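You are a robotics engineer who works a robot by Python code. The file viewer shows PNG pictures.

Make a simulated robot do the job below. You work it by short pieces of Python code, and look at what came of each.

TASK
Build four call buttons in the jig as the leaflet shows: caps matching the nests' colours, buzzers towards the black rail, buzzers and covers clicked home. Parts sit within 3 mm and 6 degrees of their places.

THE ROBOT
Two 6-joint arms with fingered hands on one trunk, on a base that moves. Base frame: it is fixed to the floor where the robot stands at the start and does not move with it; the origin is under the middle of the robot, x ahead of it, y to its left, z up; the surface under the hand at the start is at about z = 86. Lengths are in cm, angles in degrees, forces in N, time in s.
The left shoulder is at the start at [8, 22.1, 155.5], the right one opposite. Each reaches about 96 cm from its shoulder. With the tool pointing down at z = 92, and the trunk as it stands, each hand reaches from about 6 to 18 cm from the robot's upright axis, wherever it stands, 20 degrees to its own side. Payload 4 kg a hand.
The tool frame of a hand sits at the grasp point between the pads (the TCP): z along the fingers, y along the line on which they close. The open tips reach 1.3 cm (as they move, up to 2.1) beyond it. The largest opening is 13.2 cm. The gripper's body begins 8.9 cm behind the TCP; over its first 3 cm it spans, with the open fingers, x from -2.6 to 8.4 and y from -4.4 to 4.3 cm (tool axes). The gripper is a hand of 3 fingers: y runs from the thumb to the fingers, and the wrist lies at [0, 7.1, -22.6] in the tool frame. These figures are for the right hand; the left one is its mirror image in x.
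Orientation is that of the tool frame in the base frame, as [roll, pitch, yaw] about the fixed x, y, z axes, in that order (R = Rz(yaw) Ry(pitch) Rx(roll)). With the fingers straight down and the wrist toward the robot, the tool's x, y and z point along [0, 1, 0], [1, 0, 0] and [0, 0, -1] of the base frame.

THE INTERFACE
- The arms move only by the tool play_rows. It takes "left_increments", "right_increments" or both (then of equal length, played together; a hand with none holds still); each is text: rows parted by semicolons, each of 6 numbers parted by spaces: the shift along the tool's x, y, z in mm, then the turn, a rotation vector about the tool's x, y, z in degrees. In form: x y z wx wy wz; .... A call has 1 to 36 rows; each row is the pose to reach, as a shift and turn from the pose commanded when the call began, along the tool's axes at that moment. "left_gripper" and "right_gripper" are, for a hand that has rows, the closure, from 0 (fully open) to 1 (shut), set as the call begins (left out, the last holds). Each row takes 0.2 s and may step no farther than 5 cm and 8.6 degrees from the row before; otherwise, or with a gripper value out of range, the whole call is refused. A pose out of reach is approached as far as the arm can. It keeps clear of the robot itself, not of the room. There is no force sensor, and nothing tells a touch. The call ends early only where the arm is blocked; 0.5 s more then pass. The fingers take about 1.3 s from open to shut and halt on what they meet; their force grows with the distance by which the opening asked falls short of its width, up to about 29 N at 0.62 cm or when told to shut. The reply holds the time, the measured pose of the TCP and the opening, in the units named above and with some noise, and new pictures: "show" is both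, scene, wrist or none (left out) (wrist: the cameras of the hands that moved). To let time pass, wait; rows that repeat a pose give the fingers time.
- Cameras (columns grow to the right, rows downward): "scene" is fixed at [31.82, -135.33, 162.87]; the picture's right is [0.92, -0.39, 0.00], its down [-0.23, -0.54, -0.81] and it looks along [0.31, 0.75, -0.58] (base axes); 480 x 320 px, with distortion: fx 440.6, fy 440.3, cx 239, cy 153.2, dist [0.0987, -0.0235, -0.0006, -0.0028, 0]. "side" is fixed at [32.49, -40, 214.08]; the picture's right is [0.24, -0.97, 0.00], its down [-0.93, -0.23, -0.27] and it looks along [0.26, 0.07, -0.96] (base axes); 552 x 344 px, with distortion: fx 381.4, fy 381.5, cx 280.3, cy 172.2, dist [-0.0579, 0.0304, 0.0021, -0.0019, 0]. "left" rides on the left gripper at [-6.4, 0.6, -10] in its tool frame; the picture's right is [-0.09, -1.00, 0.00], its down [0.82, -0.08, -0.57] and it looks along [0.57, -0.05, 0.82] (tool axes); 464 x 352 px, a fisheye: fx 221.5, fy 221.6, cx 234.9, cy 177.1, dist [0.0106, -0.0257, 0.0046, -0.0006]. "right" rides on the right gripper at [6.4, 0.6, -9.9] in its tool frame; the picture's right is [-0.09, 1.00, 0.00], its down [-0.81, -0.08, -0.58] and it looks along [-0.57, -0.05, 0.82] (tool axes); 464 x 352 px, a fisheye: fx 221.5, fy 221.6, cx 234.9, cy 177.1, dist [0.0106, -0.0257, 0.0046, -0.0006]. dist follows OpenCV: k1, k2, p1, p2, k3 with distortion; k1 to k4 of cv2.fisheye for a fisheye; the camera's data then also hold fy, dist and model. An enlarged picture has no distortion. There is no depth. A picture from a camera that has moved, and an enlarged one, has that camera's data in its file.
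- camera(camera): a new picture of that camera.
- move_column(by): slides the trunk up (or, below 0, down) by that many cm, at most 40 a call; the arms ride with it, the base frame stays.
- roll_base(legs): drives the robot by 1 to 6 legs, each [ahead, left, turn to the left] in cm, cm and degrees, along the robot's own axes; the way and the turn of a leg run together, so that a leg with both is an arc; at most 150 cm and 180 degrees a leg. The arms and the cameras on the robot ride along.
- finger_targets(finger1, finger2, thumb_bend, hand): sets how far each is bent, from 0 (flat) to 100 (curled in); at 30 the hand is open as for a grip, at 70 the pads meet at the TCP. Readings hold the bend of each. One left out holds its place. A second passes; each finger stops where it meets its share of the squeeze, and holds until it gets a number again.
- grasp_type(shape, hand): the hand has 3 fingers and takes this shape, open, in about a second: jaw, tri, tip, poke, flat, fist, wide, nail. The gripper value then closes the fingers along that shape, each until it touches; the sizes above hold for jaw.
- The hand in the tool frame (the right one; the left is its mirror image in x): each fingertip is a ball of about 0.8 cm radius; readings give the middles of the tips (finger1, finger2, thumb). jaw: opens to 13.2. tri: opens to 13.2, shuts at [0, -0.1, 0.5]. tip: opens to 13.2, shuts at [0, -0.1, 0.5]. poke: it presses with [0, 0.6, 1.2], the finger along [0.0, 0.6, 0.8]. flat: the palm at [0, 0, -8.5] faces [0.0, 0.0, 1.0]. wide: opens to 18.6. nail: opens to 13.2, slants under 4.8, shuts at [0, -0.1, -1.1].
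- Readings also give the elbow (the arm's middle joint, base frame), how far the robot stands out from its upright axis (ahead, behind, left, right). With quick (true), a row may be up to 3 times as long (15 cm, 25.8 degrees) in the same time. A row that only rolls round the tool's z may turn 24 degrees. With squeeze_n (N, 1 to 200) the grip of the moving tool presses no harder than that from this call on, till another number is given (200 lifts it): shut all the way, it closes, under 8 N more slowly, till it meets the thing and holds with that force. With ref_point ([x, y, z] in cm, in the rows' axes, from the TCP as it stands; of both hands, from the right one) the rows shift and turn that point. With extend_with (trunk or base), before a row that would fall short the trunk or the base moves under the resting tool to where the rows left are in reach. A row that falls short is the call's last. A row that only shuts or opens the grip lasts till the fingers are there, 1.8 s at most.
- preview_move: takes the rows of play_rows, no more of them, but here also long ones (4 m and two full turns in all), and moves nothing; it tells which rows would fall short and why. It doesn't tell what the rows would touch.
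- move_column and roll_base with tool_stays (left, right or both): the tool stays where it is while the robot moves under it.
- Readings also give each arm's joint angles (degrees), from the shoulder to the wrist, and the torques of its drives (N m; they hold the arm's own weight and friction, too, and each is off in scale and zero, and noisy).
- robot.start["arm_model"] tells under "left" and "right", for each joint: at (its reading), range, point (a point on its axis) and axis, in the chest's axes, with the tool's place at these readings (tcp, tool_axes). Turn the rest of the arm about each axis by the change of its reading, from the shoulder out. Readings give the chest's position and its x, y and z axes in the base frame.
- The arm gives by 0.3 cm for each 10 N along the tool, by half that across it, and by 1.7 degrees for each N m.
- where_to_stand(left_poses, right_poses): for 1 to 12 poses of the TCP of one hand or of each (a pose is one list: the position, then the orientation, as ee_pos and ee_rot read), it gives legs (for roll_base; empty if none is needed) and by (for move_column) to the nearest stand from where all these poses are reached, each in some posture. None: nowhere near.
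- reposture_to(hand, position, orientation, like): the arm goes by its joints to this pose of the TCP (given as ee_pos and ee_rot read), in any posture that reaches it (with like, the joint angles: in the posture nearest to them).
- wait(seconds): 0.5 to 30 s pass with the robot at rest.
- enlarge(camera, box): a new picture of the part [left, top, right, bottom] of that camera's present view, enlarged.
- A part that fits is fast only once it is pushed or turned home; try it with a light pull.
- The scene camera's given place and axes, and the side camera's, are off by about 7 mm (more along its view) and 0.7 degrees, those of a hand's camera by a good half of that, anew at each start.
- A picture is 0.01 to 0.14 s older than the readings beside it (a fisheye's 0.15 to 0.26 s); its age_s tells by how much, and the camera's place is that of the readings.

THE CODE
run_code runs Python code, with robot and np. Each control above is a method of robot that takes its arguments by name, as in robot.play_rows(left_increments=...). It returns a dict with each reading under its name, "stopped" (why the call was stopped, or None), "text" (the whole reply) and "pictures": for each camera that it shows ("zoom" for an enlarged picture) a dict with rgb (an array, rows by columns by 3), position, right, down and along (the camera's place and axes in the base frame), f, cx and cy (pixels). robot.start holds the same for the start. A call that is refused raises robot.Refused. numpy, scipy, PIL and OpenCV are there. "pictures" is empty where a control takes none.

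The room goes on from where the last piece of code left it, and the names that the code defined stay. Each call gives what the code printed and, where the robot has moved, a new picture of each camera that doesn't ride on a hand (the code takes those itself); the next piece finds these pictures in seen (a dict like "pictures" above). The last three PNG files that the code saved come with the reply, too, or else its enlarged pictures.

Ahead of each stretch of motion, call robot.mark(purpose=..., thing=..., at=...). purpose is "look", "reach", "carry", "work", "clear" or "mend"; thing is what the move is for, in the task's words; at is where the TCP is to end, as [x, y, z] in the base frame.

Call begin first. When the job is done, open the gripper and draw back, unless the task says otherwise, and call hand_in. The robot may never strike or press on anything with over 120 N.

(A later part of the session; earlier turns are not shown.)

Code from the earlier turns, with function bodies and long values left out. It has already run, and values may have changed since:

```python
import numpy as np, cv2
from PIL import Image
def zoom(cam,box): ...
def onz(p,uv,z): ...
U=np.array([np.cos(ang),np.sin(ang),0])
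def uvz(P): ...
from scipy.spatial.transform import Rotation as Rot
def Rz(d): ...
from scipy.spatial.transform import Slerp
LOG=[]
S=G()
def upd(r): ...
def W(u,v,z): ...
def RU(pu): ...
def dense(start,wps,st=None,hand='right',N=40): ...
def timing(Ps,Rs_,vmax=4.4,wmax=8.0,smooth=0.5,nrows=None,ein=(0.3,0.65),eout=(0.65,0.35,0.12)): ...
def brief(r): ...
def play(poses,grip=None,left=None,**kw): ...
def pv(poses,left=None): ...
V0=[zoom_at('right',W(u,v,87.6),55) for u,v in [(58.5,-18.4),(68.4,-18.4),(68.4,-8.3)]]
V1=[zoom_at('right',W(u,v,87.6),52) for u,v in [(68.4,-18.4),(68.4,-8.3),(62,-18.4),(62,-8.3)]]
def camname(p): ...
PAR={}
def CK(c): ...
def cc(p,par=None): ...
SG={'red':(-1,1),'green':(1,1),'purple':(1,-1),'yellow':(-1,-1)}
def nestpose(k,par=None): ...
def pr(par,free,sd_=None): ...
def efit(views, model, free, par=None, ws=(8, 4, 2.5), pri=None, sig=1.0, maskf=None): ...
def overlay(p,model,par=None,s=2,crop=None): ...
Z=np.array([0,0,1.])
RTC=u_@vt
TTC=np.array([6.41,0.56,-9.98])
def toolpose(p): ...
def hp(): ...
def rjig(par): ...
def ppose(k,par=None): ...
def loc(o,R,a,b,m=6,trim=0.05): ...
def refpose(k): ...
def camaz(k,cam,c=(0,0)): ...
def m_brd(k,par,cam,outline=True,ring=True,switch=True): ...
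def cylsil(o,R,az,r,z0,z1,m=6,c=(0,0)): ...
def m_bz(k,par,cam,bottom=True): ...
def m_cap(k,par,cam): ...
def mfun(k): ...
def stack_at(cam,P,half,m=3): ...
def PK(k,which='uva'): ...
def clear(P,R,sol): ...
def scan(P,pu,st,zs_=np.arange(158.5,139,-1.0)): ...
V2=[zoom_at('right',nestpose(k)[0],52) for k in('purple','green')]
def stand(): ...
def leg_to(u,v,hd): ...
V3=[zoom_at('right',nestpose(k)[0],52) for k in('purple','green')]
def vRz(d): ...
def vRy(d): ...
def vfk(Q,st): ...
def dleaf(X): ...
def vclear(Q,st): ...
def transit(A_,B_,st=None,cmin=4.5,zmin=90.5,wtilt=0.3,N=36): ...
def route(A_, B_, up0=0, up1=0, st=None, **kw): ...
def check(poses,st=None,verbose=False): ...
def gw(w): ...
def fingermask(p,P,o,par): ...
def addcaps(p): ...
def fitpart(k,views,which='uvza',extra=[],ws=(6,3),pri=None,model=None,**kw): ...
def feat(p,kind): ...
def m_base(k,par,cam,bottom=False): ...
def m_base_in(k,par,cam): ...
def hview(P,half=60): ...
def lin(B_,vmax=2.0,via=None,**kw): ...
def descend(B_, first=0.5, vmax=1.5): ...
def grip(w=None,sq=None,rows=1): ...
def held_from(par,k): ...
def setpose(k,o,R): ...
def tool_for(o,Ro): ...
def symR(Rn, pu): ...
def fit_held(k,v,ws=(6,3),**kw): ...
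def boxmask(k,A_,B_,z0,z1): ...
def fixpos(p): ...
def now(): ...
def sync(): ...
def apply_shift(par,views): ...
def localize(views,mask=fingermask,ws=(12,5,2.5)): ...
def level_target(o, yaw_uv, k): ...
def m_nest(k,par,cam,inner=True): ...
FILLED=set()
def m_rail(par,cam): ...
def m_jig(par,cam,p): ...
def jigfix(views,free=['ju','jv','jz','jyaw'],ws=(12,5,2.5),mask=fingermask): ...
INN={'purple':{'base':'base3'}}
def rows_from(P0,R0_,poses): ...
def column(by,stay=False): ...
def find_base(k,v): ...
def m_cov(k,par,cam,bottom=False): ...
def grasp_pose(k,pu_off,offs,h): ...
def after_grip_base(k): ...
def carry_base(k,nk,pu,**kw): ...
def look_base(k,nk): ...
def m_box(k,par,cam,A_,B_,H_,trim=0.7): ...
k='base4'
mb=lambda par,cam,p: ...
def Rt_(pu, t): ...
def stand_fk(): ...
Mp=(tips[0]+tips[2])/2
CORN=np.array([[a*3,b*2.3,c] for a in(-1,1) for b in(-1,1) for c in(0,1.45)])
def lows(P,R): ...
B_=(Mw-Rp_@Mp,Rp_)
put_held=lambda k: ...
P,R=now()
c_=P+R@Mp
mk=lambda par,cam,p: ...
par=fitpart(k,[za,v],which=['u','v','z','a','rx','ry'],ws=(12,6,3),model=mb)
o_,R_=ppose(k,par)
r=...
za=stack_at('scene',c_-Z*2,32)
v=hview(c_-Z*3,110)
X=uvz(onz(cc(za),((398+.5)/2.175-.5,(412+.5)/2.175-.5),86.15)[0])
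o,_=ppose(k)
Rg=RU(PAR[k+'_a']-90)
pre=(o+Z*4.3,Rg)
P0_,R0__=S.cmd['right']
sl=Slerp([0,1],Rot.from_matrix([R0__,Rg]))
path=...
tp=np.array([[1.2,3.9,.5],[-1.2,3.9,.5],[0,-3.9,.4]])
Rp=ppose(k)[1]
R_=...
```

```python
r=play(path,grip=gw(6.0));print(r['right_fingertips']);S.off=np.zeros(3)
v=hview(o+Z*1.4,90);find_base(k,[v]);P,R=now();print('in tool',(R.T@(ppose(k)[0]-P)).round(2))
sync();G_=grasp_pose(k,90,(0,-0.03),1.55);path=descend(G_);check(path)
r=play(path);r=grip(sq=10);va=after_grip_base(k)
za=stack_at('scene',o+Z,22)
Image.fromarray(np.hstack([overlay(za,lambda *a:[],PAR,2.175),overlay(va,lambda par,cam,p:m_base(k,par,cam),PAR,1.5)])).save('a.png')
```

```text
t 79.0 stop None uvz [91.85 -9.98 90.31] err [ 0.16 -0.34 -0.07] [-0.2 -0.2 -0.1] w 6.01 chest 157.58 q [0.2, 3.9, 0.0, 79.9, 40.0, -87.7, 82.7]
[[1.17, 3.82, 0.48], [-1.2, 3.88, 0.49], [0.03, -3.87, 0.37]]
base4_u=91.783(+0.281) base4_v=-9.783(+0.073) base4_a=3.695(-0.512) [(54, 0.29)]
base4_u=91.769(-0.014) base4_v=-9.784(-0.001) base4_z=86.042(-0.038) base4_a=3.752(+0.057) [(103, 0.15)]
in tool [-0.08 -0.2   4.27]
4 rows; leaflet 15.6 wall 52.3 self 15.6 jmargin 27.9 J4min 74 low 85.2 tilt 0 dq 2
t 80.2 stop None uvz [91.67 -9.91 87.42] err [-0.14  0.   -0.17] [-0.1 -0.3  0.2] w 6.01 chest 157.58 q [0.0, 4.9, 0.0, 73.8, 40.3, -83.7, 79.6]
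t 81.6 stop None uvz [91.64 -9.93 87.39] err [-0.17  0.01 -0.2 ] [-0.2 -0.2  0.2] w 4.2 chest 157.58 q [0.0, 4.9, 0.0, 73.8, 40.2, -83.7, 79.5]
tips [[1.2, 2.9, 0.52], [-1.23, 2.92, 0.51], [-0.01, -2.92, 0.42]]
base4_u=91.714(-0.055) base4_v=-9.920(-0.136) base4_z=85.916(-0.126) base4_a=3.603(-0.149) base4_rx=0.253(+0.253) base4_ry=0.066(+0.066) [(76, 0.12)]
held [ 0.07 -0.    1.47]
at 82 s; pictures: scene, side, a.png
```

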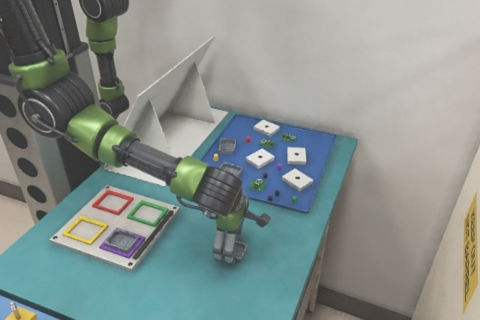

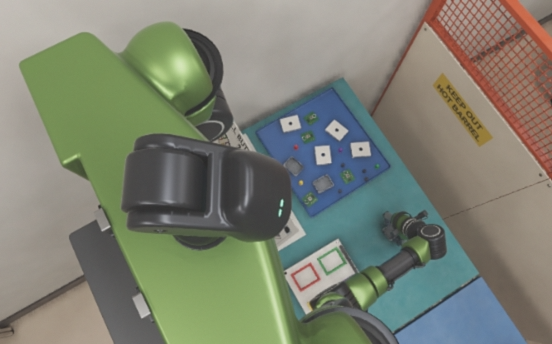

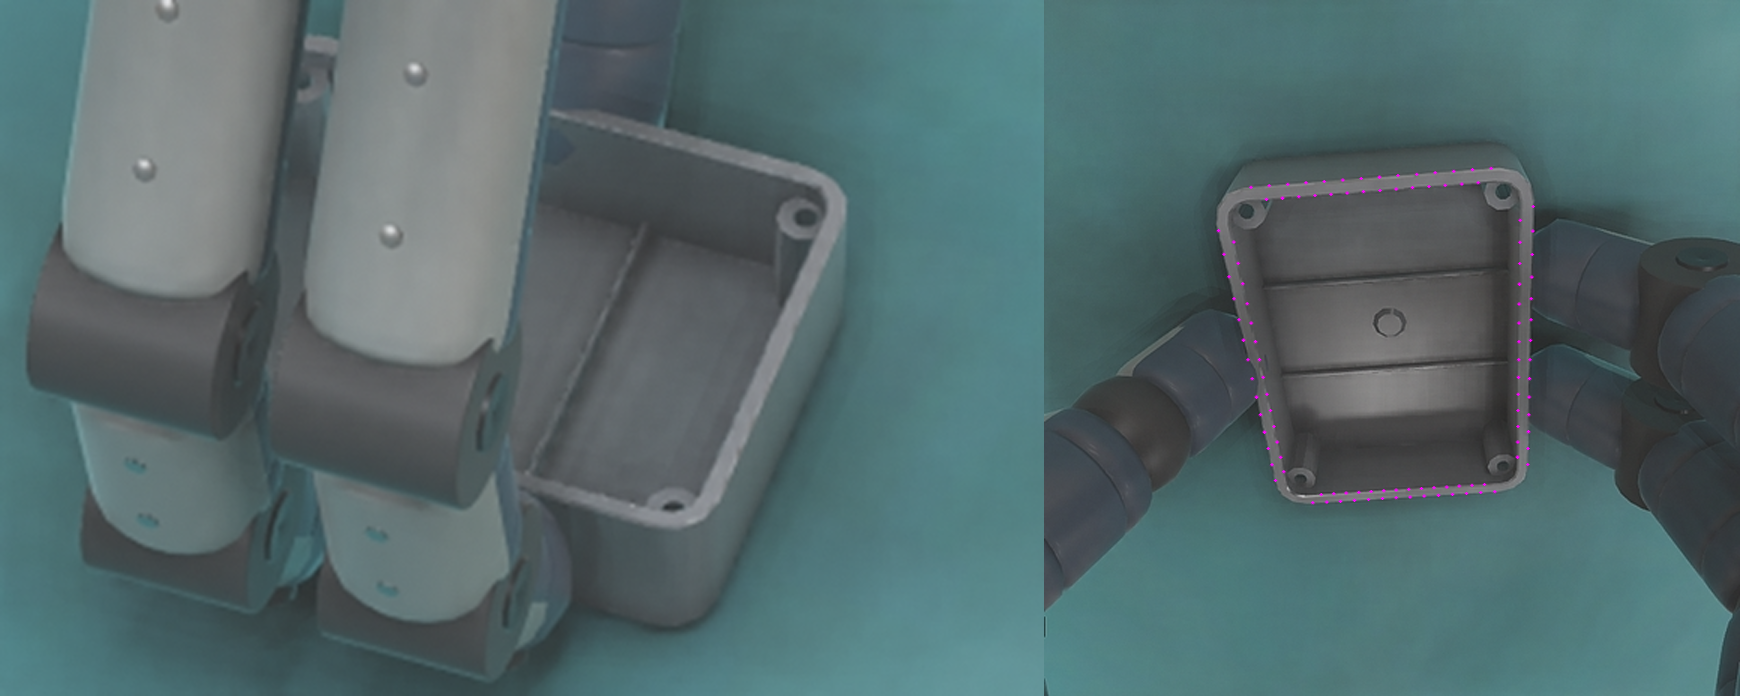

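```python
def look_base(k,nk):
    S.off=np.zeros(3);put_held(k);v=hview(ppose(k)[0]+Z*0.5,95)
    assert S.r['right_width']>3.5,'lost'
    fit_held(k,[v])
    vs=[v]+[hview(nestpose(a)[0],50) for a in SG if a!=nk and visible(nestpose(a)[0])]
    localize(vs,boxmask(k,3.1,2.4,-0.05,1.5));put_held(k);sync();print('part-nest',uvz(ppose(k)[0]-nestpose(nk)[0]).round(2),round(PAR[k+'_a'],1))
    return overlay(v,lambda par,cam,p:m_base(k,par,cam)+m_jig(par,cam,p),PAR,1.5)
def visible(X):
    P,R=now();c=RTC.T@(R.T@(X-P)-TTC);return c[2]>0 and abs(c[0]/c[2])<1.1 and -0.95<c[1]/c[2]<0.55
im=carry_base(k,'green',-90);Image.fromarray(im).save('a.png')
```

```text
10 rows; leaflet 10.8 wall 50.4 self 4.2 jmargin 22.8 J4min 76 low 85.9 tilt 0 dq 9
every row is in reach
right fingertips at the last pose, as now bent (base frame): [[41.0, -57.4, 91.0], [39.3, -55.7, 91.0], [44.3, -52.5, 91.0]]
t 84.8 stop None uvz [68.39 -7.83 91.51] err [0.01 0.13 0.24] [ 0.1 -0.   0.2] w 4.21 chest 157.61 q [-7.2, -31.8, 0.0, 111.7, 40.8, -77.8, 89.0]
base4_u=68.482(+0.035) base4_v=-7.851(-0.025) base4_z=90.091(+0.055) base4_a=-0.214(-0.060) base4_rx=0.874(+0.603) base4_ry=-0.057(-0.547) [(77, 0.23)]
held [0.1  0.02 1.42]
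jig shift {'ju': 0.093, 'jv': -0.019, 'jz': 0.06} [(137, 0.33), (85, 0.48), (62, 0.34), (5, 0.25)]
part-nest [-0.15  0.1   2.64] -0.2
at 85 s; pictures: scene, side, a.png
```

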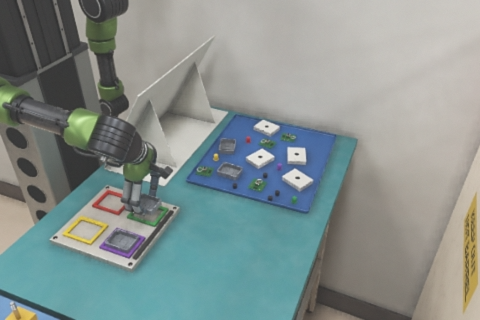

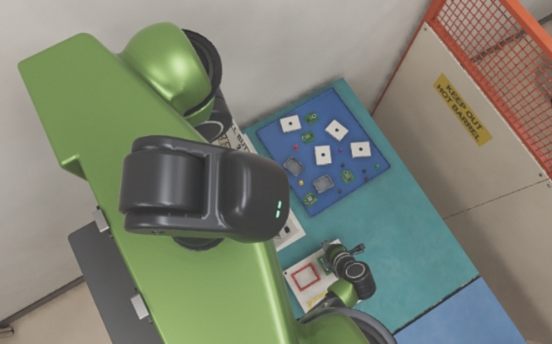

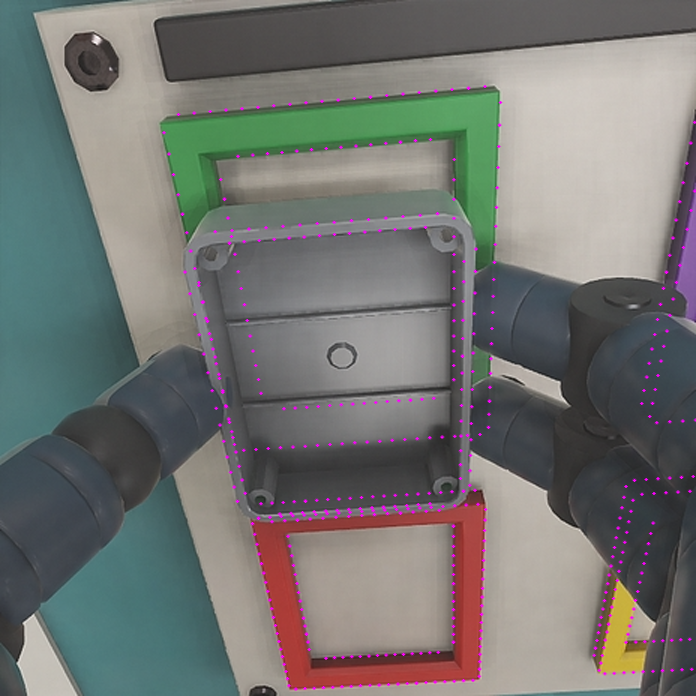

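```python
V4=[hview(ppose(k)[0]+Z*0.5,95),hview(nestpose('red')[0],45),hview(nestpose('green')[0]+U*3,50),hview(nestpose('purple')[0],45)]
FILLED_=set(FILLED)
for name,vs,mk_ in [('V0',V0,None),('V1',V1,None),('V2',V2,None),('V3',V3,None),('V4',V4,boxmask(k,3.1,2.4,-0.05,1.5))]:
    FILLED.clear();FILLED.update(FILLED_ if name=='V4' else [])
    f=['ju','jv','jz','hand3','hand4','hand5']
    par,sd_=efit(vs,m_jig,f,ws=(10,4,2.5),maskf=mk_,pri={a:(0,5) for a in f[3:]});pr(par,f,sd_);print('  ',name,efit.info)
FILLED.clear();FILLED.update(FILLED_);pr(PAR,f)
```

```text
ju=63.586(0.016) jv=-13.106(0.012) jz=87.415(0.012) hand3=0.112(0.049) hand4=0.282(0.023) hand5=-0.197(0.033)
   V0 [(176, 0.28), (212, 0.2), (376, 0.18)]
ju=63.517(0.030) jv=-13.081(0.020) jz=87.381(0.006) hand3=0.309(0.095) hand4=0.221(0.046) hand5=-0.386(0.042)
   V1 [(106, 0.35), (110, 0.28), (111, 0.22), (131, 0.29)]
ju=63.408(0.058) jv=-12.909(0.028) jz=87.424(0.011) hand3=0.201(0.185) hand4=0.091(0.069) hand5=-0.364(0.052)
   V2 [(118, 0.26), (104, 0.24)]
ju=63.638(0.056) jv=-13.050(0.028) jz=87.437(0.011) hand3=0.278(0.181) hand4=0.101(0.069) hand5=-0.416(0.052)
   V3 [(124, 0.32), (111, 0.27)]
ju=63.465(0.010) jv=-13.054(0.016) jz=87.463(0.014) hand3=0.038(0.040) hand4=0.296(0.050) hand5=-0.202(0.033)
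   V4 [(147, 0.13), (77, 0.38), (36, 0.23), (63, 0.18)]
ju=63.531 jv=-13.063 jz=87.392 hand3=0.266 hand4=0.268 hand5=-0.353
at 85 s; pictures: 593_zoom.png, 595_zoom.png, 597_zoom.png
```

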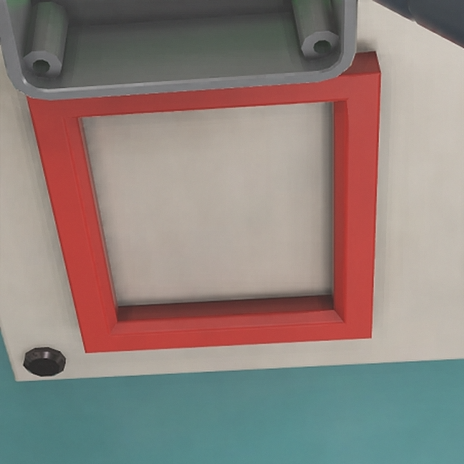

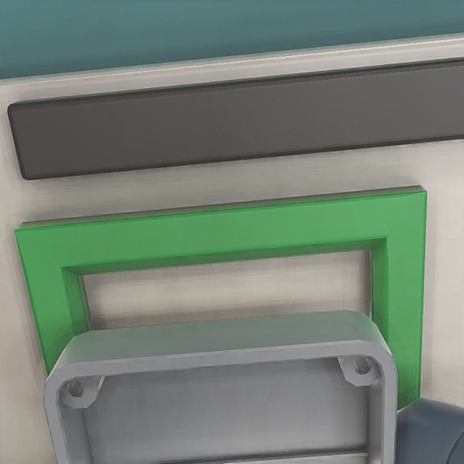

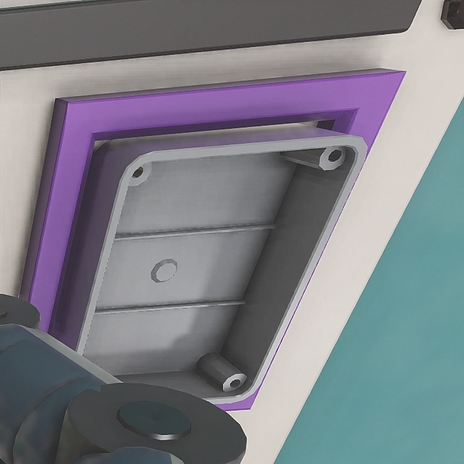

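```python
PAR.update(hand3=0.16,hand4=0.25,hand5=-0.28)
def jigfix(views,free=['ju','jv','jz','jyaw'],ws=(12,5,2.5),mask=fingermask):
    par,sd_=efit(views,m_jig,free,ws=ws,maskf=mask)
    print('jig shift',{k:round(float(par[k]-PAR[k]),3) for k in free},efit.info);return par
def set_base(k,nk,h=0.47):
    on,Rn=nestpose(nk);T_=level_target(on+Z*h,PAR['jyaw'],k)
    path=descend(T_,vmax=1.0);check(path);r=play(path)
    look_base(k,nk);d=uvz(ppose(k)[0]-on)
    if np.abs(d[:2]).max()>0.2 or d[2]>0.75: print('NOT RELEASED');return None
    robot.mark(purpose='clear',thing=f'base (housing) in the {nk} nest',at=S.cmd['right'][0].round(1).tolist())
    r=grip(5.5);FILLED.add(nk);INN[nk]={'base':k}
    setpose(k,on,Rn);v=hview(on+Z*0.5,95);localize([v]+[hview(nestpose(a)[0],50) for a in SG if a!=nk and visible(nestpose(a)[0])],boxmask(k,3.1,2.4,-0.05,1.5),ws=(8,4,2.5))
    par=fitpart(k,[v],which=['u','v','z','a','rx','ry'],ws=(6,3));PAR.update(par);sync()
    return overlay(v,lambda par,cam,p:m_base(k,par,cam)+m_jig(par,cam,p),PAR,1.5)
look_base(k,'green');im=set_base(k,'green')
if im is not None: Image.fromarray(im).save('a.png')
```

```text
base4_u=68.429(-0.053) base4_v=-7.838(+0.012) base4_z=90.054(-0.037) base4_a=-0.214(+0.000) base4_rx=0.725(-0.149) base4_ry=0.460(+0.517) [(73, 0.22)]
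held [0.05 0.01 1.46]
jig shift {'ju': 0.061, 'jv': -0.004, 'jz': 0.092} [(128, 0.23), (88, 0.49), (56, 0.2), (5, 0.17)]
part-nest [-0.18  0.09  2.57] -0.2
4 rows; leaflet 10.8 wall 50.4 self 4.7 jmargin 34.1 J4min 108 low 86.9 tilt 0 dq 2
t 85.9 stop None uvz [68.6  -8.06 89.47] err [-0.04 -0.18  0.15] [ 0.2  0.1 -0.1] w 4.21 chest 157.62 q [-6.6, -30.5, 0.0, 107.6, 41.2, -76.2, 86.7]
base4_u=68.682(+0.040) base4_v=-8.095(-0.015) base4_z=88.067(+0.053) base4_a=-0.308(-0.016) base4_rx=0.322(-0.257) base4_ry=0.012(-0.541) [(73, 0.15)]
held [0.09 0.03 1.4 ]
jig shift {'ju': -0.122, 'jv': -0.048, 'jz': -0.252} [(133, 0.35), (117, 0.35), (69, 0.81), (7, 1.08)]
part-nest [ 0.26 -0.12  0.93] -0.3
NOT RELEASED
at 86 s; pictures: scene, side, 620_zoom.png, 623_zoom.png, 626_zoom.png
```

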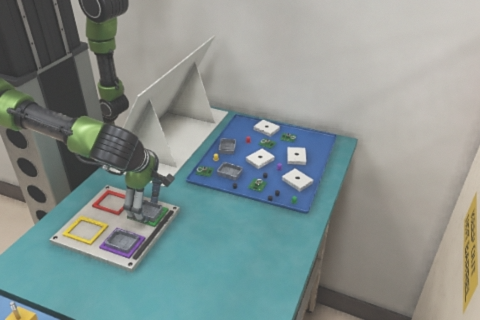

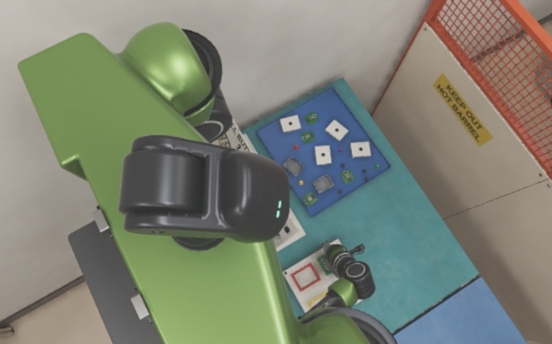

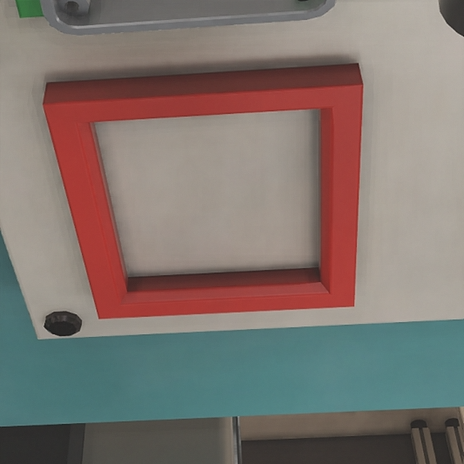

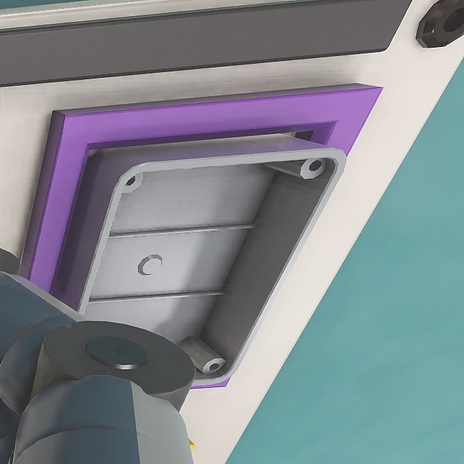

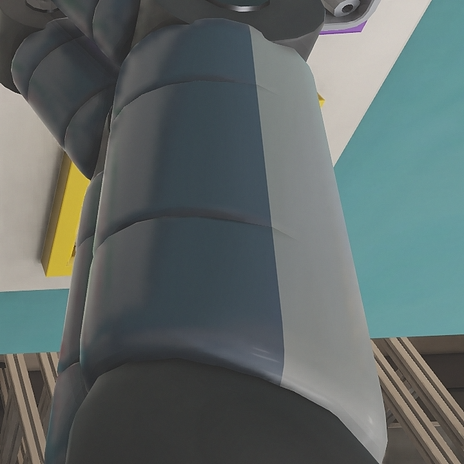

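```python
on,Rn=nestpose('green');v=hview(ppose(k)[0]+Z*0.5,95);vr=hview(nestpose('red')[0],50);za=stack_at('scene',on+Z,22)
mm=lambda par,cam,p:m_base(k,par,cam)+m_jig(par,cam,p)
Image.fromarray(np.hstack([overlay(v,mm,PAR,1.7),overlay(vr,mm,PAR,1.7)])).save('a.png');Image.fromarray(overlay(za,mm,PAR,2.5)).save('b.png')
print(S.r['right_joint torques'],LOG[-2]['right_joint torques'])
```

```text
[0.07, -0.85, -0.45, 6.26, 0.33, 0.09, 0.03] [0.5, -1.09, -0.37, 6.61, 0.49, -0.08, -0.02]
at 86 s; pictures: a.png, b.png
```

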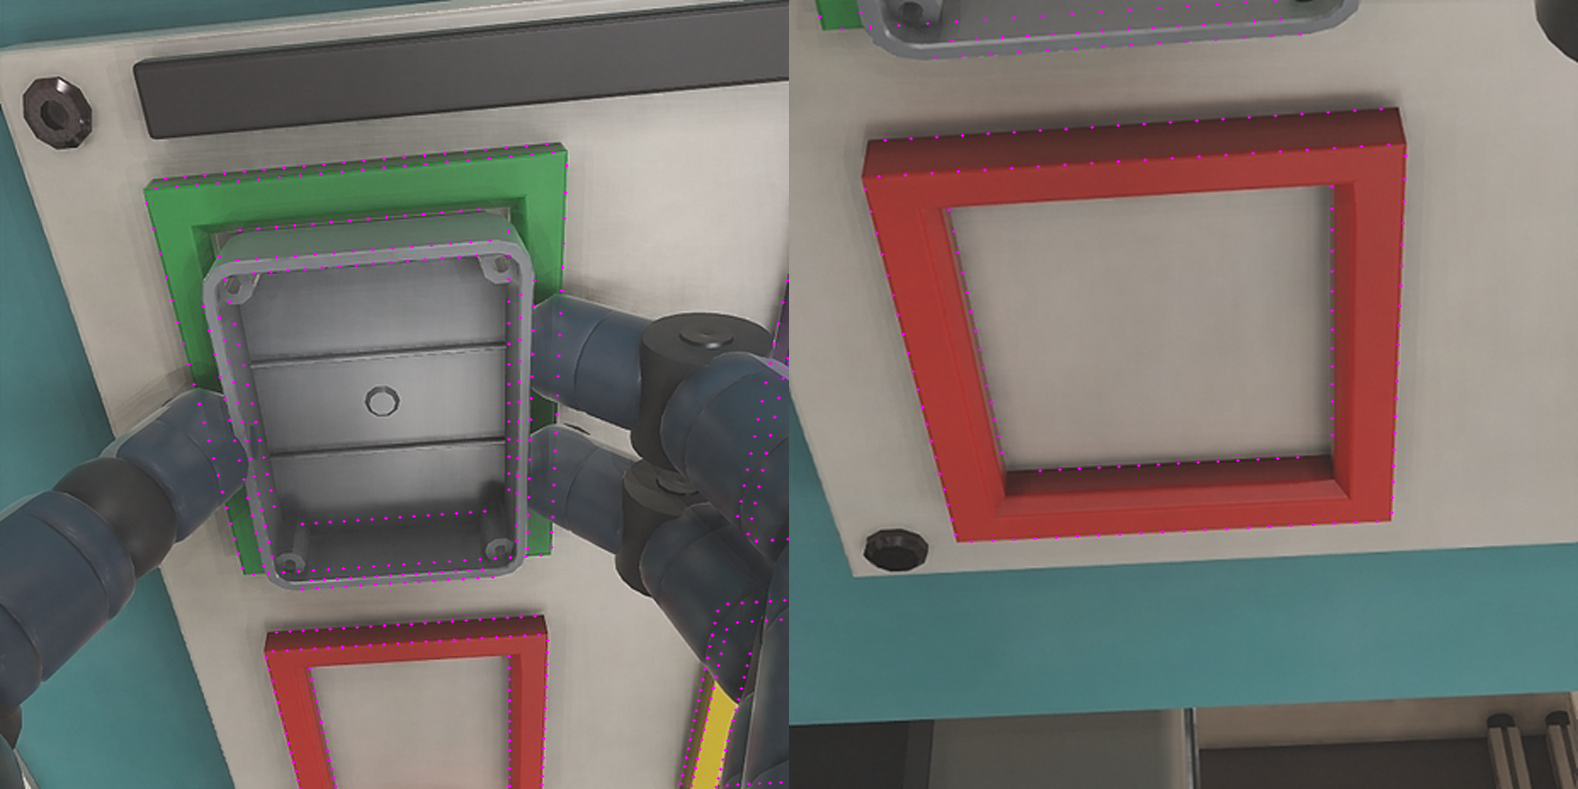

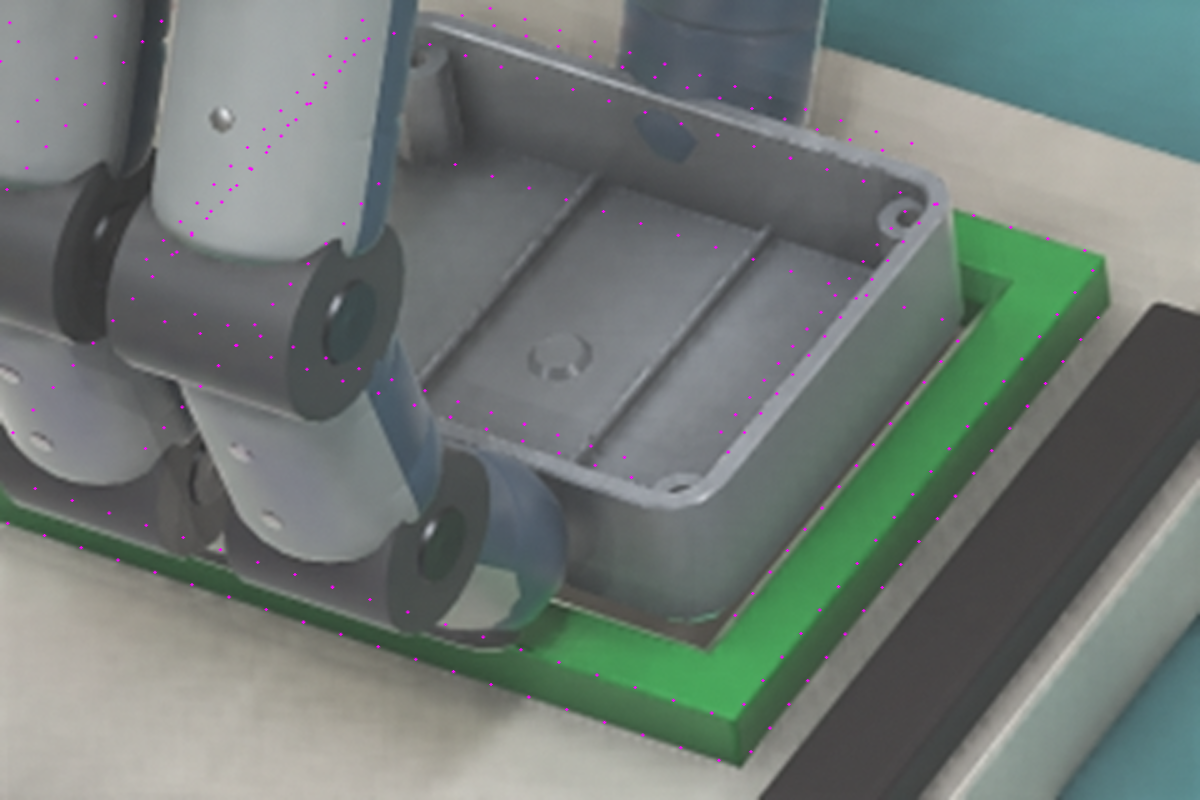

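```python
zs4=[zoom('right',[180,190,290,300]) for i in range(5)]
g0=zs4[0]['rgb'].mean(2)
for z in zs4: print(z['age_s'],z['position'],np.round(cv2.phaseCorrelate(g0,z['rgb'].mean(2))[0],2))
S.off=np.zeros(3);put_held(k);v=hview(ppose(k)[0]+Z*0.5,95);vr=hview(nestpose('red')[0],50)
for vs in ([v],[vr]):
    par=jigfix(vs,['ju','jv','jz'],mask=boxmask(k,3.1,2.4,-0.05,1.5))
par=fitpart(k,[v],which='uvz',ws=(6,3));print(uvz(ppose(k,par)[0]-on))
ps=fitpart(k,[za],which='uvz',ws=(8,4,2));print(uvz(ppose(k,ps)[0]-on))
Image.fromarray(np.hstack([overlay(v,lambda par,cam,p:m_base(k,par,cam),par,1.7),overlay(za,lambda par,cam,p:m_base(k,par,cam),ps,2.465)[:789]])).save('a.png')
```

```text
0.246 [ 46.27 -59.71  99.55] [0. 0.]
0.246 [ 46.27 -59.71  99.55] [-0.01  0.  ]
0.246 [ 46.27 -59.71  99.55] [-0.  0.]
0.246 [ 46.27 -59.71  99.55] [-0.01  0.  ]
0.246 [ 46.27 -59.71  99.55] [-0.    0.01]
jig shift {'ju': -0.12, 'jv': -0.044, 'jz': -0.254} [(135, 0.21)]
jig shift {'ju': -0.101, 'jv': -0.045, 'jz': -0.241} [(114, 0.27)]
base4_u=68.681(-0.001) base4_v=-8.097(-0.002) base4_z=88.065(-0.001) [(73, 0.19)]
[ 0.13741899 -0.16896502  0.67346651]
base4_u=68.823(+0.141) base4_v=-8.088(+0.007) base4_z=88.082(+0.015) [(54, 0.23)]
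[ 0.27944197 -0.16050941  0.69016582]
at 86 s; pictures: a.png
```

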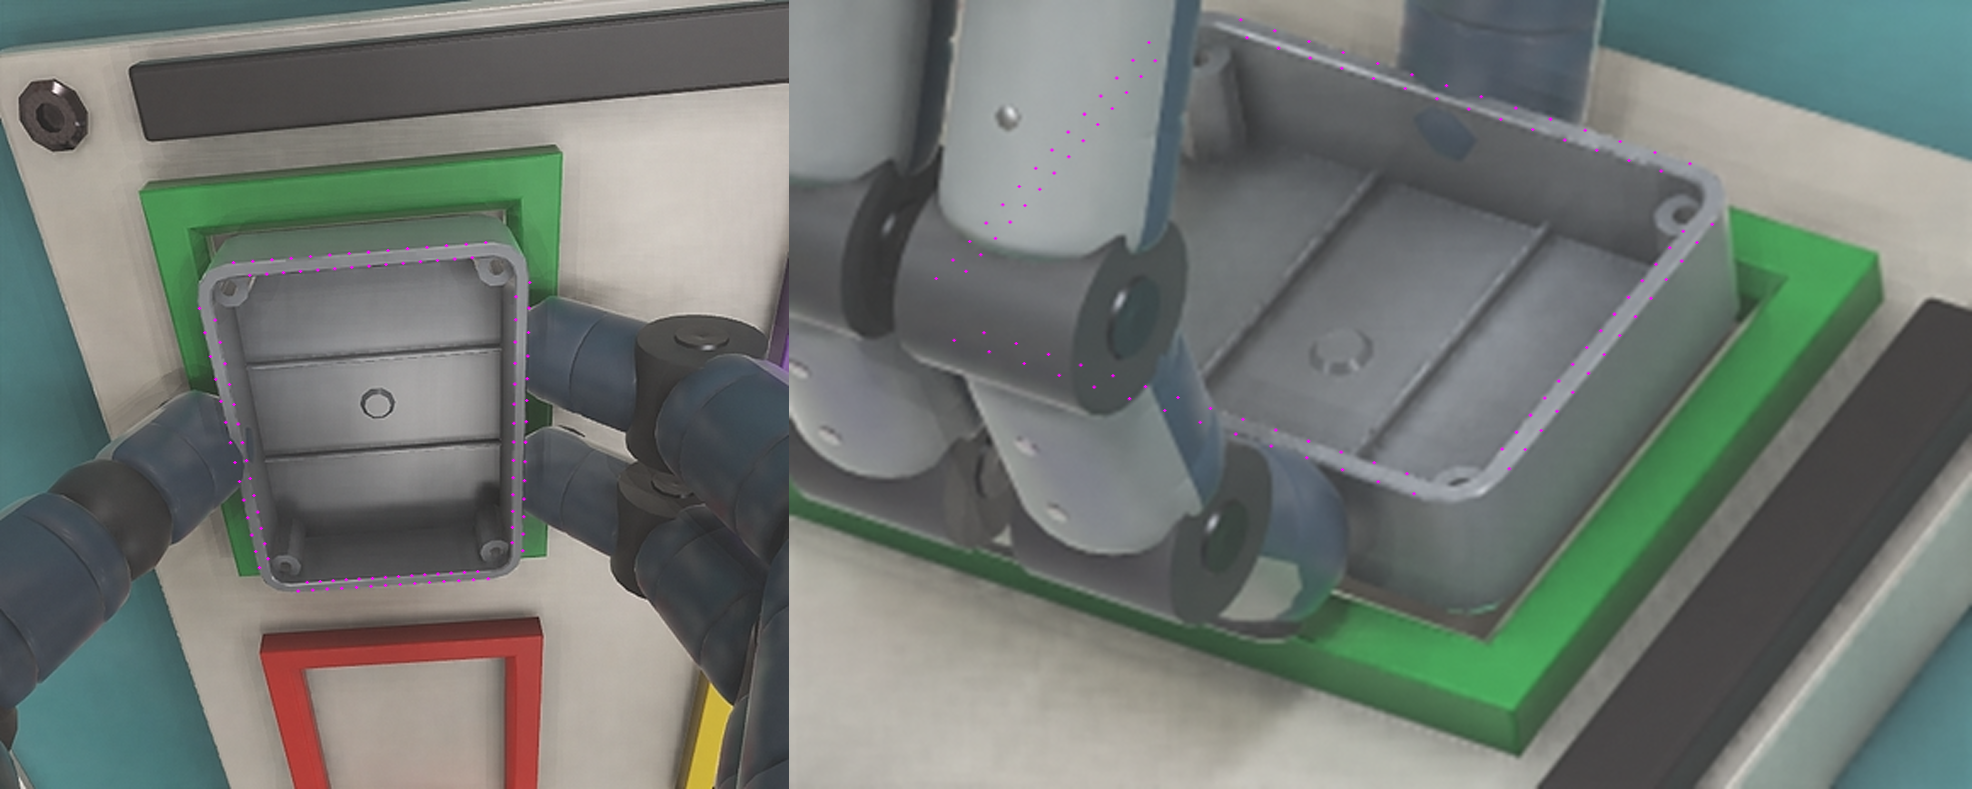

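```python
def hold(path,m=2): return path+[path[-1]]*m
def nudge(du,dv,dz,dyaw=0,m=2):
    P,R=S.cmd['right'];B_=(P+W(du,dv,dz),Rz(dyaw)@R)
    return play([((P+B_[0])/2,Rz(dyaw/2)@R),B_]+[B_]*m)
sync();p0=np.array(S.r['right_ee_pos']);r=nudge(-0.24,0.14,-0.05);print('moved',uvz(np.array(r['right_ee_pos'])-p0).round(2))
im=look_base(k,'green');za=stack_at('scene',on+Z,22)
Image.fromarray(np.hstack([im,overlay(za,mm,PAR,2.175)])).save('a.png')
```

```text
t 86.8 stop None uvz [68.54 -7.8  89.36] err [ 0.22 -0.04 -0.06] [-0.1  0.1 -0. ] w 4.21 chest 157.62 q [-7.5, -30.7, 0.0, 107.8, 41.0, -75.5, 87.2]
moved [-0.06  0.27 -0.11]
base4_u=68.623(-0.004) base4_v=-7.832(-0.002) base4_z=87.954(-0.003) base4_a=-0.247(-0.008) base4_rx=0.184(-0.014) base4_ry=-0.060(+0.144) [(77, 0.17)]
held [0.09 0.03 1.41]
jig shift {'ju': -0.032, 'jv': 0.084, 'jz': -0.107} [(121, 0.32), (103, 0.27), (67, 0.43), (10, 0.72)]
part-nest [0.11 0.01 0.67] -0.2
at 87 s; pictures: scene, side, a.png
```

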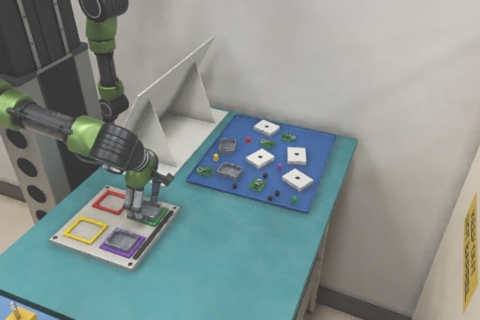

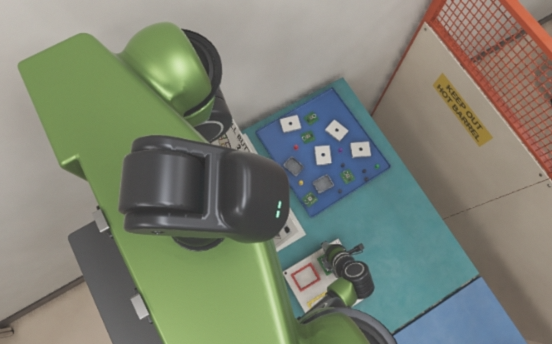

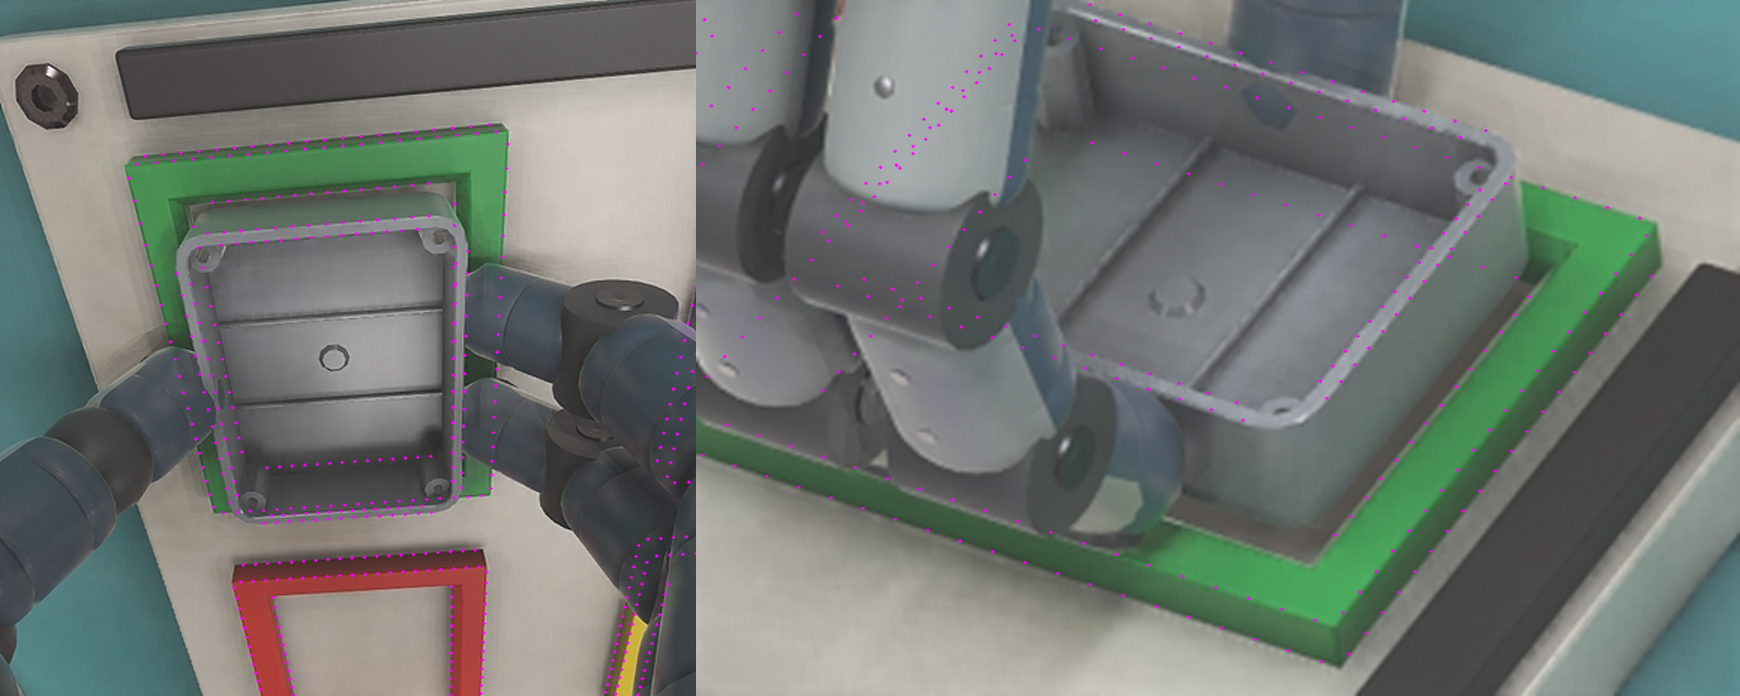

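```python
def release_base(k,nk,d=(0,0,0)):
    on,Rn=nestpose(nk)
    robot.mark(purpose='clear',thing=f'base (housing) in the {nk} nest',at=S.cmd['right'][0].round(1).tolist())
    B_=(S.cmd['right'][0]+W(*d),S.cmd['right'][1]);r=play([B_,B_],grip=gw(5.5));FILLED.add(nk);INN[nk]={'base':k}
    setpose(k,on,Rn);v=hview(on+Z*0.5,95);localize([v]+[hview(nestpose(a)[0],50) for a in SG if a!=nk and visible(nestpose(a)[0])],boxmask(k,3.1,2.4,-0.05,1.5),ws=(8,4,2.5))
    par=fitpart(k,[v],which=['u','v','z','a','rx','ry'],ws=(6,3));PAR.update(par);sync()
    return overlay(v,lambda par,cam,p:m_base(k,par,cam)+m_jig(par,cam,p),PAR,1.5)
im=release_base(k,'green',(-0.04,0,-0.1));za=stack_at('scene',on+Z,22)
Image.fromarray(np.hstack([im,overlay(za,mm,PAR,2.175)])).save('a.png')
```

```text
t 87.8 stop None uvz [68.45 -7.71 89.3 ] err [ 0.07  0.18 -0.07] [-0.2  0.2 -0. ] w 5.59 chest 157.6 q [-7.8, -30.9, 0.0, 107.5, 40.9, -74.9, 87.1]
jig shift {'ju': 0.025, 'jv': -0.001, 'jz': 0.055} [(127, 0.16), (121, 0.43), (50, 0.33), (6, 0.11)]
base4_u=68.667(+0.124) base4_v=-7.785(+0.143) base4_z=87.639(+0.247) base4_a=-0.029(-0.159) base4_rx=5.468(+5.468) base4_ry=-2.554(-2.554) [(90, 0.3)]
at 88 s; pictures: scene, side, a.png
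```

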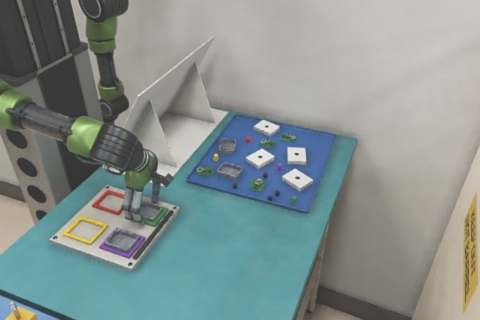

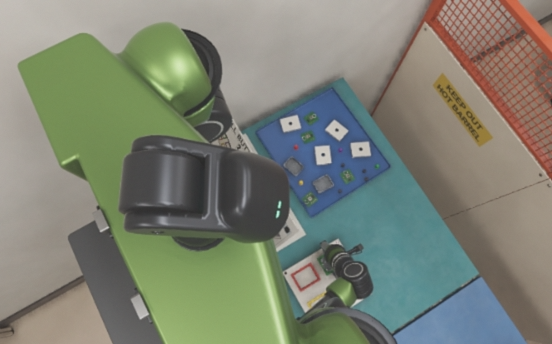

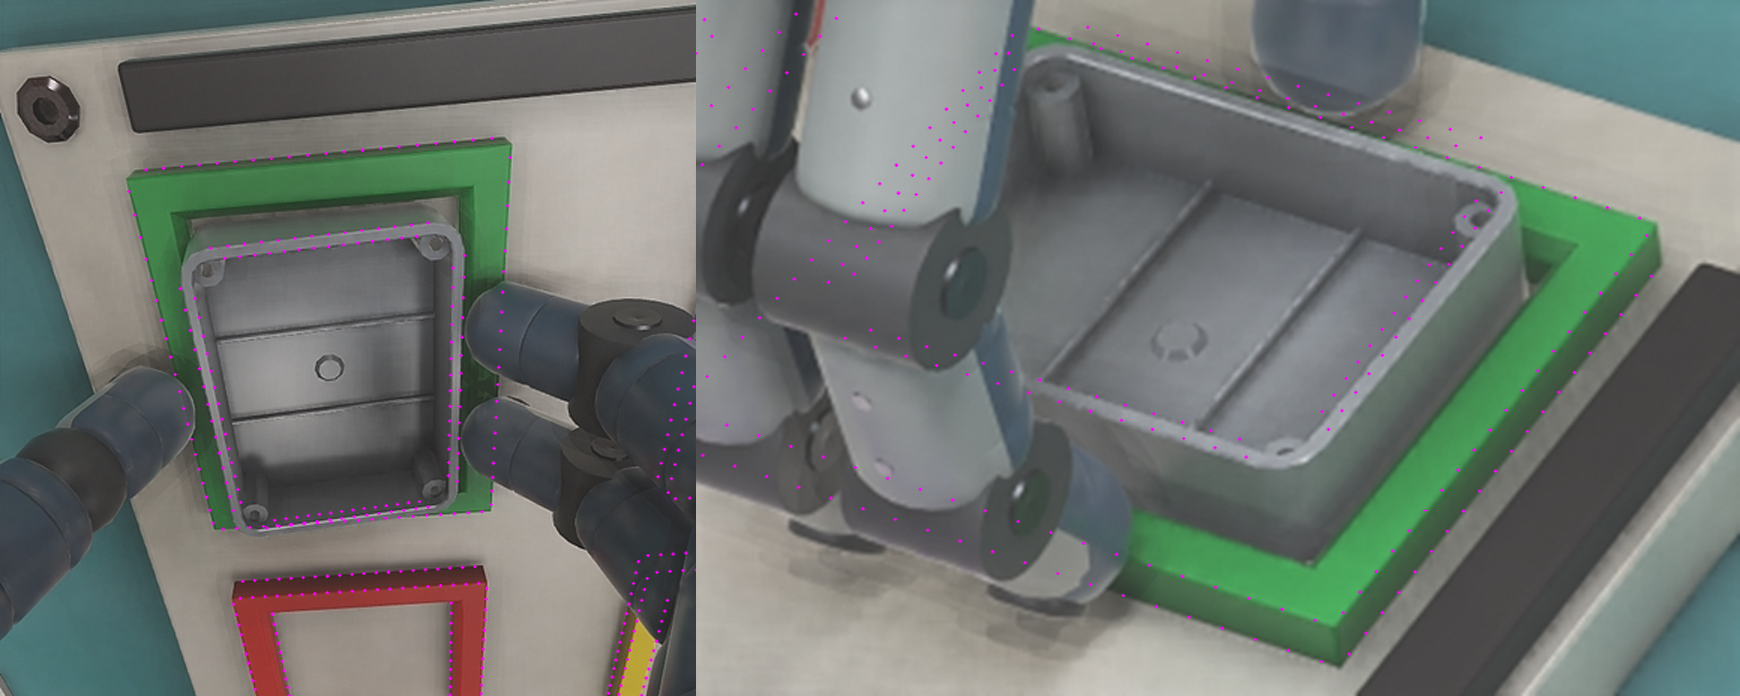

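```python
setpose(k,on,Rn);za=stack_at('scene',on+Z,22);v=hview(on+Z*0.5,95);print(za['age_s'],v['age_s'])
ps=fitpart(k,[za],which='uv',ws=(6,3,2));ph=fitpart(k,[v],which=['u','v','z','a','rx','ry'],ws=(6,3))
Image.fromarray(np.hstack([overlay(v,mm,PAR,1.5),overlay(za,mm,PAR,2.175)])).save('a.png')
```

```text
0.049 0.251
base4_u=68.556(+0.013) base4_v=-7.899(+0.028) [(56, 0.21)]
base4_u=68.678(+0.135) base4_v=-7.774(+0.153) base4_z=87.654(+0.262) base4_a=-0.123(-0.252) base4_rx=5.751(+5.751) base4_ry=-2.702(-2.702) [(89, 0.24)]
at 88 s; pictures: a.png
```

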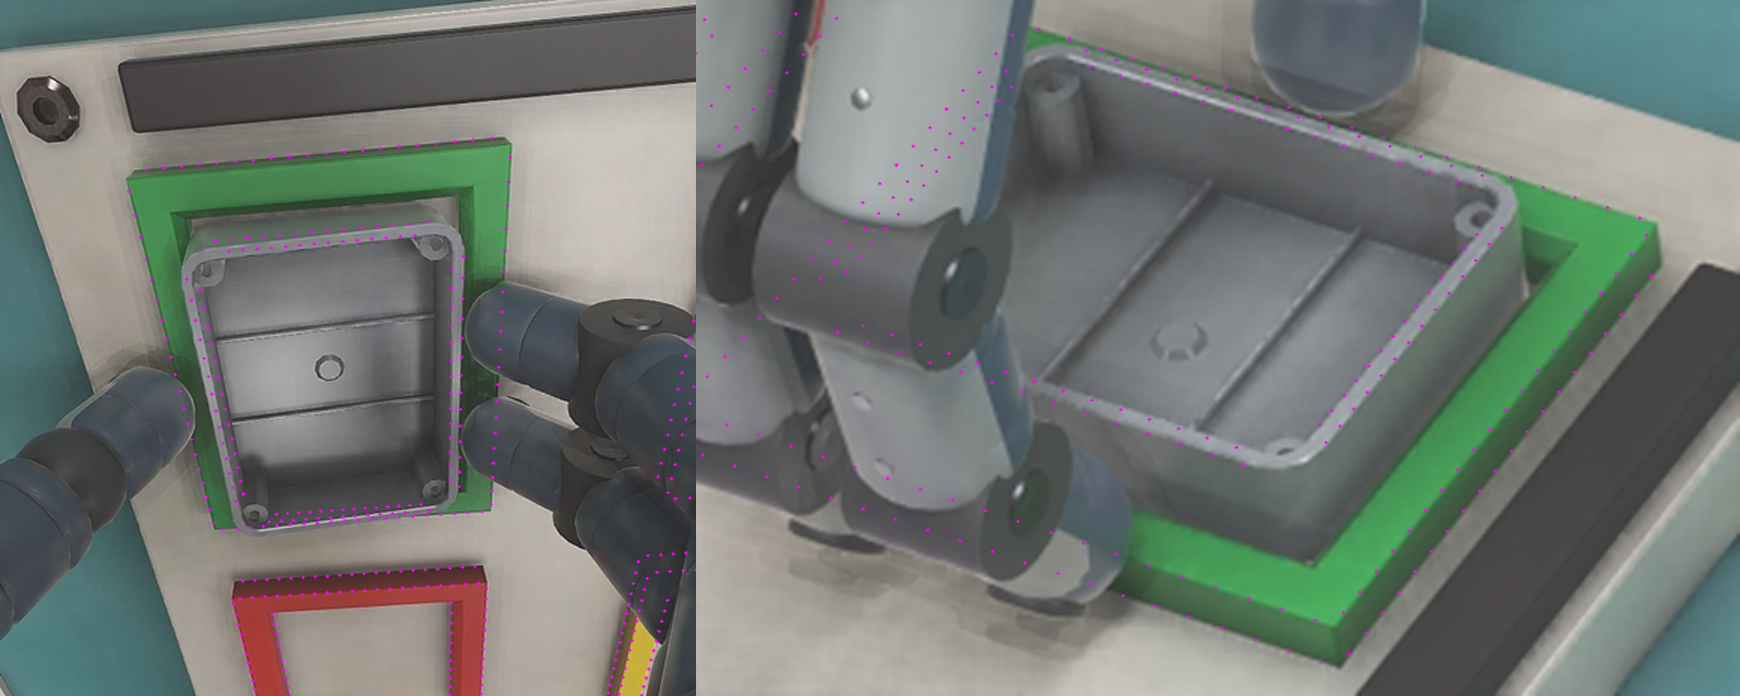

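```python
def fixpos(p):
    if camname(p)=='hand':
        R=toolpose(p)[1];p['position']=S.cmd['right'][0]+R@TTC;addcaps(p)
    return p
def now(): return S.cmd['right'][0].copy(),hp()[1]
def sync(): pass
def apply_shift(par,views):
    d=-W(par['ju']-PAR['ju'],par['jv']-PAR['jv'],par['jz']-PAR['jz']);S.cmd['right']=(S.cmd['right'][0]+d,S.cmd['right'][1])
    for p in views: fixpos(p)
def stand_fk():
    P,R=now();p,Rk=[a[0] for a in vfk(np.array([S.r['right_joint angles']]),(0,0,0,0))[:2]];Rb=R@Rk.T;h=np.degrees(np.arctan2(Rb[1,0],Rb[0,0]));o=P-Rz(h)@p;return (o[0],o[1],h,o[2])
print(S.st,stand_fk(),np.degrees(Rot.from_matrix(now()[1]@S.cmd['right'][1].T).as_rotvec()).round(2))
def reach_base(k,pu_off,name,w=5.8):
    o,_=ppose(k);Rg=RU(PAR[k+'_a']+pu_off);pre=(o+Z*4.3,Rg)
    path=hold(timing(*route(S.cmd['right'],pre,up0=2.0,up1=0.7,zmin=91.5)),1);check(path);check([(o+Z*1.5,Rg)]);pv(path)
    robot.mark(purpose='reach',thing=name,at=(o+Z*1.5).round(1).tolist())
    r=play(path,grip=gw(w));v=hview(o+Z*1.4,90);find_base(k,[v]);P,R=now();print('in tool',(R.T@(ppose(k)[0]-P)).round(2))
    return overlay(v,lambda par,cam,p:m_base(k,par,cam),PAR,1.5)
def take_base(k,pu_off):
    G_=grasp_pose(k,pu_off,(0,-0.03),1.5);path=descend(G_);check(path)
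    r=play(path);r=grip(sq=10);va=after_grip_base(k)
    return overlay(va,lambda par,cam,p:m_base(k,par,cam),PAR,1.5)
k='base1';im=reach_base(k,-90,'base (housing) at the near edge of the tray');im2=take_base(k,90)
Image.fromarray(np.hstack([im,im2])).save('a.png')
```

```text
(np.float64(34.60793363199885), np.float64(-28.14787466757494), np.float64(-45.6384313572705), np.float64(157.43492125572786)) (np.float64(34.53275106590313), np.float64(-28.249820675675814), np.float64(-45.65940455966862), np.float64(157.6415665268131)) [-0.15  0.23 -0.09]
11 rows; leaflet 5.2 wall 26.9 self 5.1 jmargin 33.4 J4min 86 low 88.1 tilt 0 dq 8
1 rows; leaflet 5.0 wall 26.9 self 13.2 jmargin 50.8 J4min 80 low 85.5 tilt 0 dq 0
every row is in reach
right fingertips at the last pose, as now bent (base frame): [[64.9, -49.5, 90.0], [63.2, -47.8, 90.1], [69.5, -43.7, 90.2]]
t 91.0 stop None uvz [79.76 15.66 90.53] err [ 0.04  0.06 -0.22] [0.1 0.1 0.2] w 5.75 chest 157.5 q [-42.9, -0.4, 0.0, 85.0, 32.4, -58.5, 124.1]
base1_u=79.855(+0.078) base1_v=15.611(+0.028) base1_a=-1.828(+0.231) [(47, 1.01)]
base1_u=79.914(+0.059) base1_v=15.583(-0.028) base1_z=86.668(+0.218) base1_a=-2.264(-0.436) [(98, 0.12)]
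in tool [ 0.16 -0.    4.08]
4 rows; leaflet 5.1 wall 26.9 self 13.0 jmargin 48.1 J4min 80 low 85.8 tilt 0 dq 2
t 92.2 stop None uvz [79.87 15.44 88.01] err [-0.11 -0.05 -0.16] [ 0.1  0.2 -0.1] w 5.75 chest 157.5 q [-42.8, 0.7, 0.0, 79.4, 33.8, -54.6, 121.6]
t 93.5 stop None uvz [79.88 15.44 88.02] err [-0.1  -0.05 -0.15] [ 0.1  0.2 -0.1] w 4.2 chest 157.5 q [-42.8, 0.7, 0.0, 79.5, 33.8, -54.6, 121.6]
tips [[1.17, 2.99, 0.58], [-1.21, 3.04, 0.44], [0.01, -2.79, 0.33]]
base1_u=79.880(-0.034) base1_v=15.479(-0.104) base1_z=86.661(-0.008) base1_a=-2.135(+0.129) base1_rx=0.499(+0.499) base1_ry=0.270(+0.270) [(76, 0.13)]
held [-0.02  0.08  1.51]
at 94 s; pictures: scene, side, a.png
```

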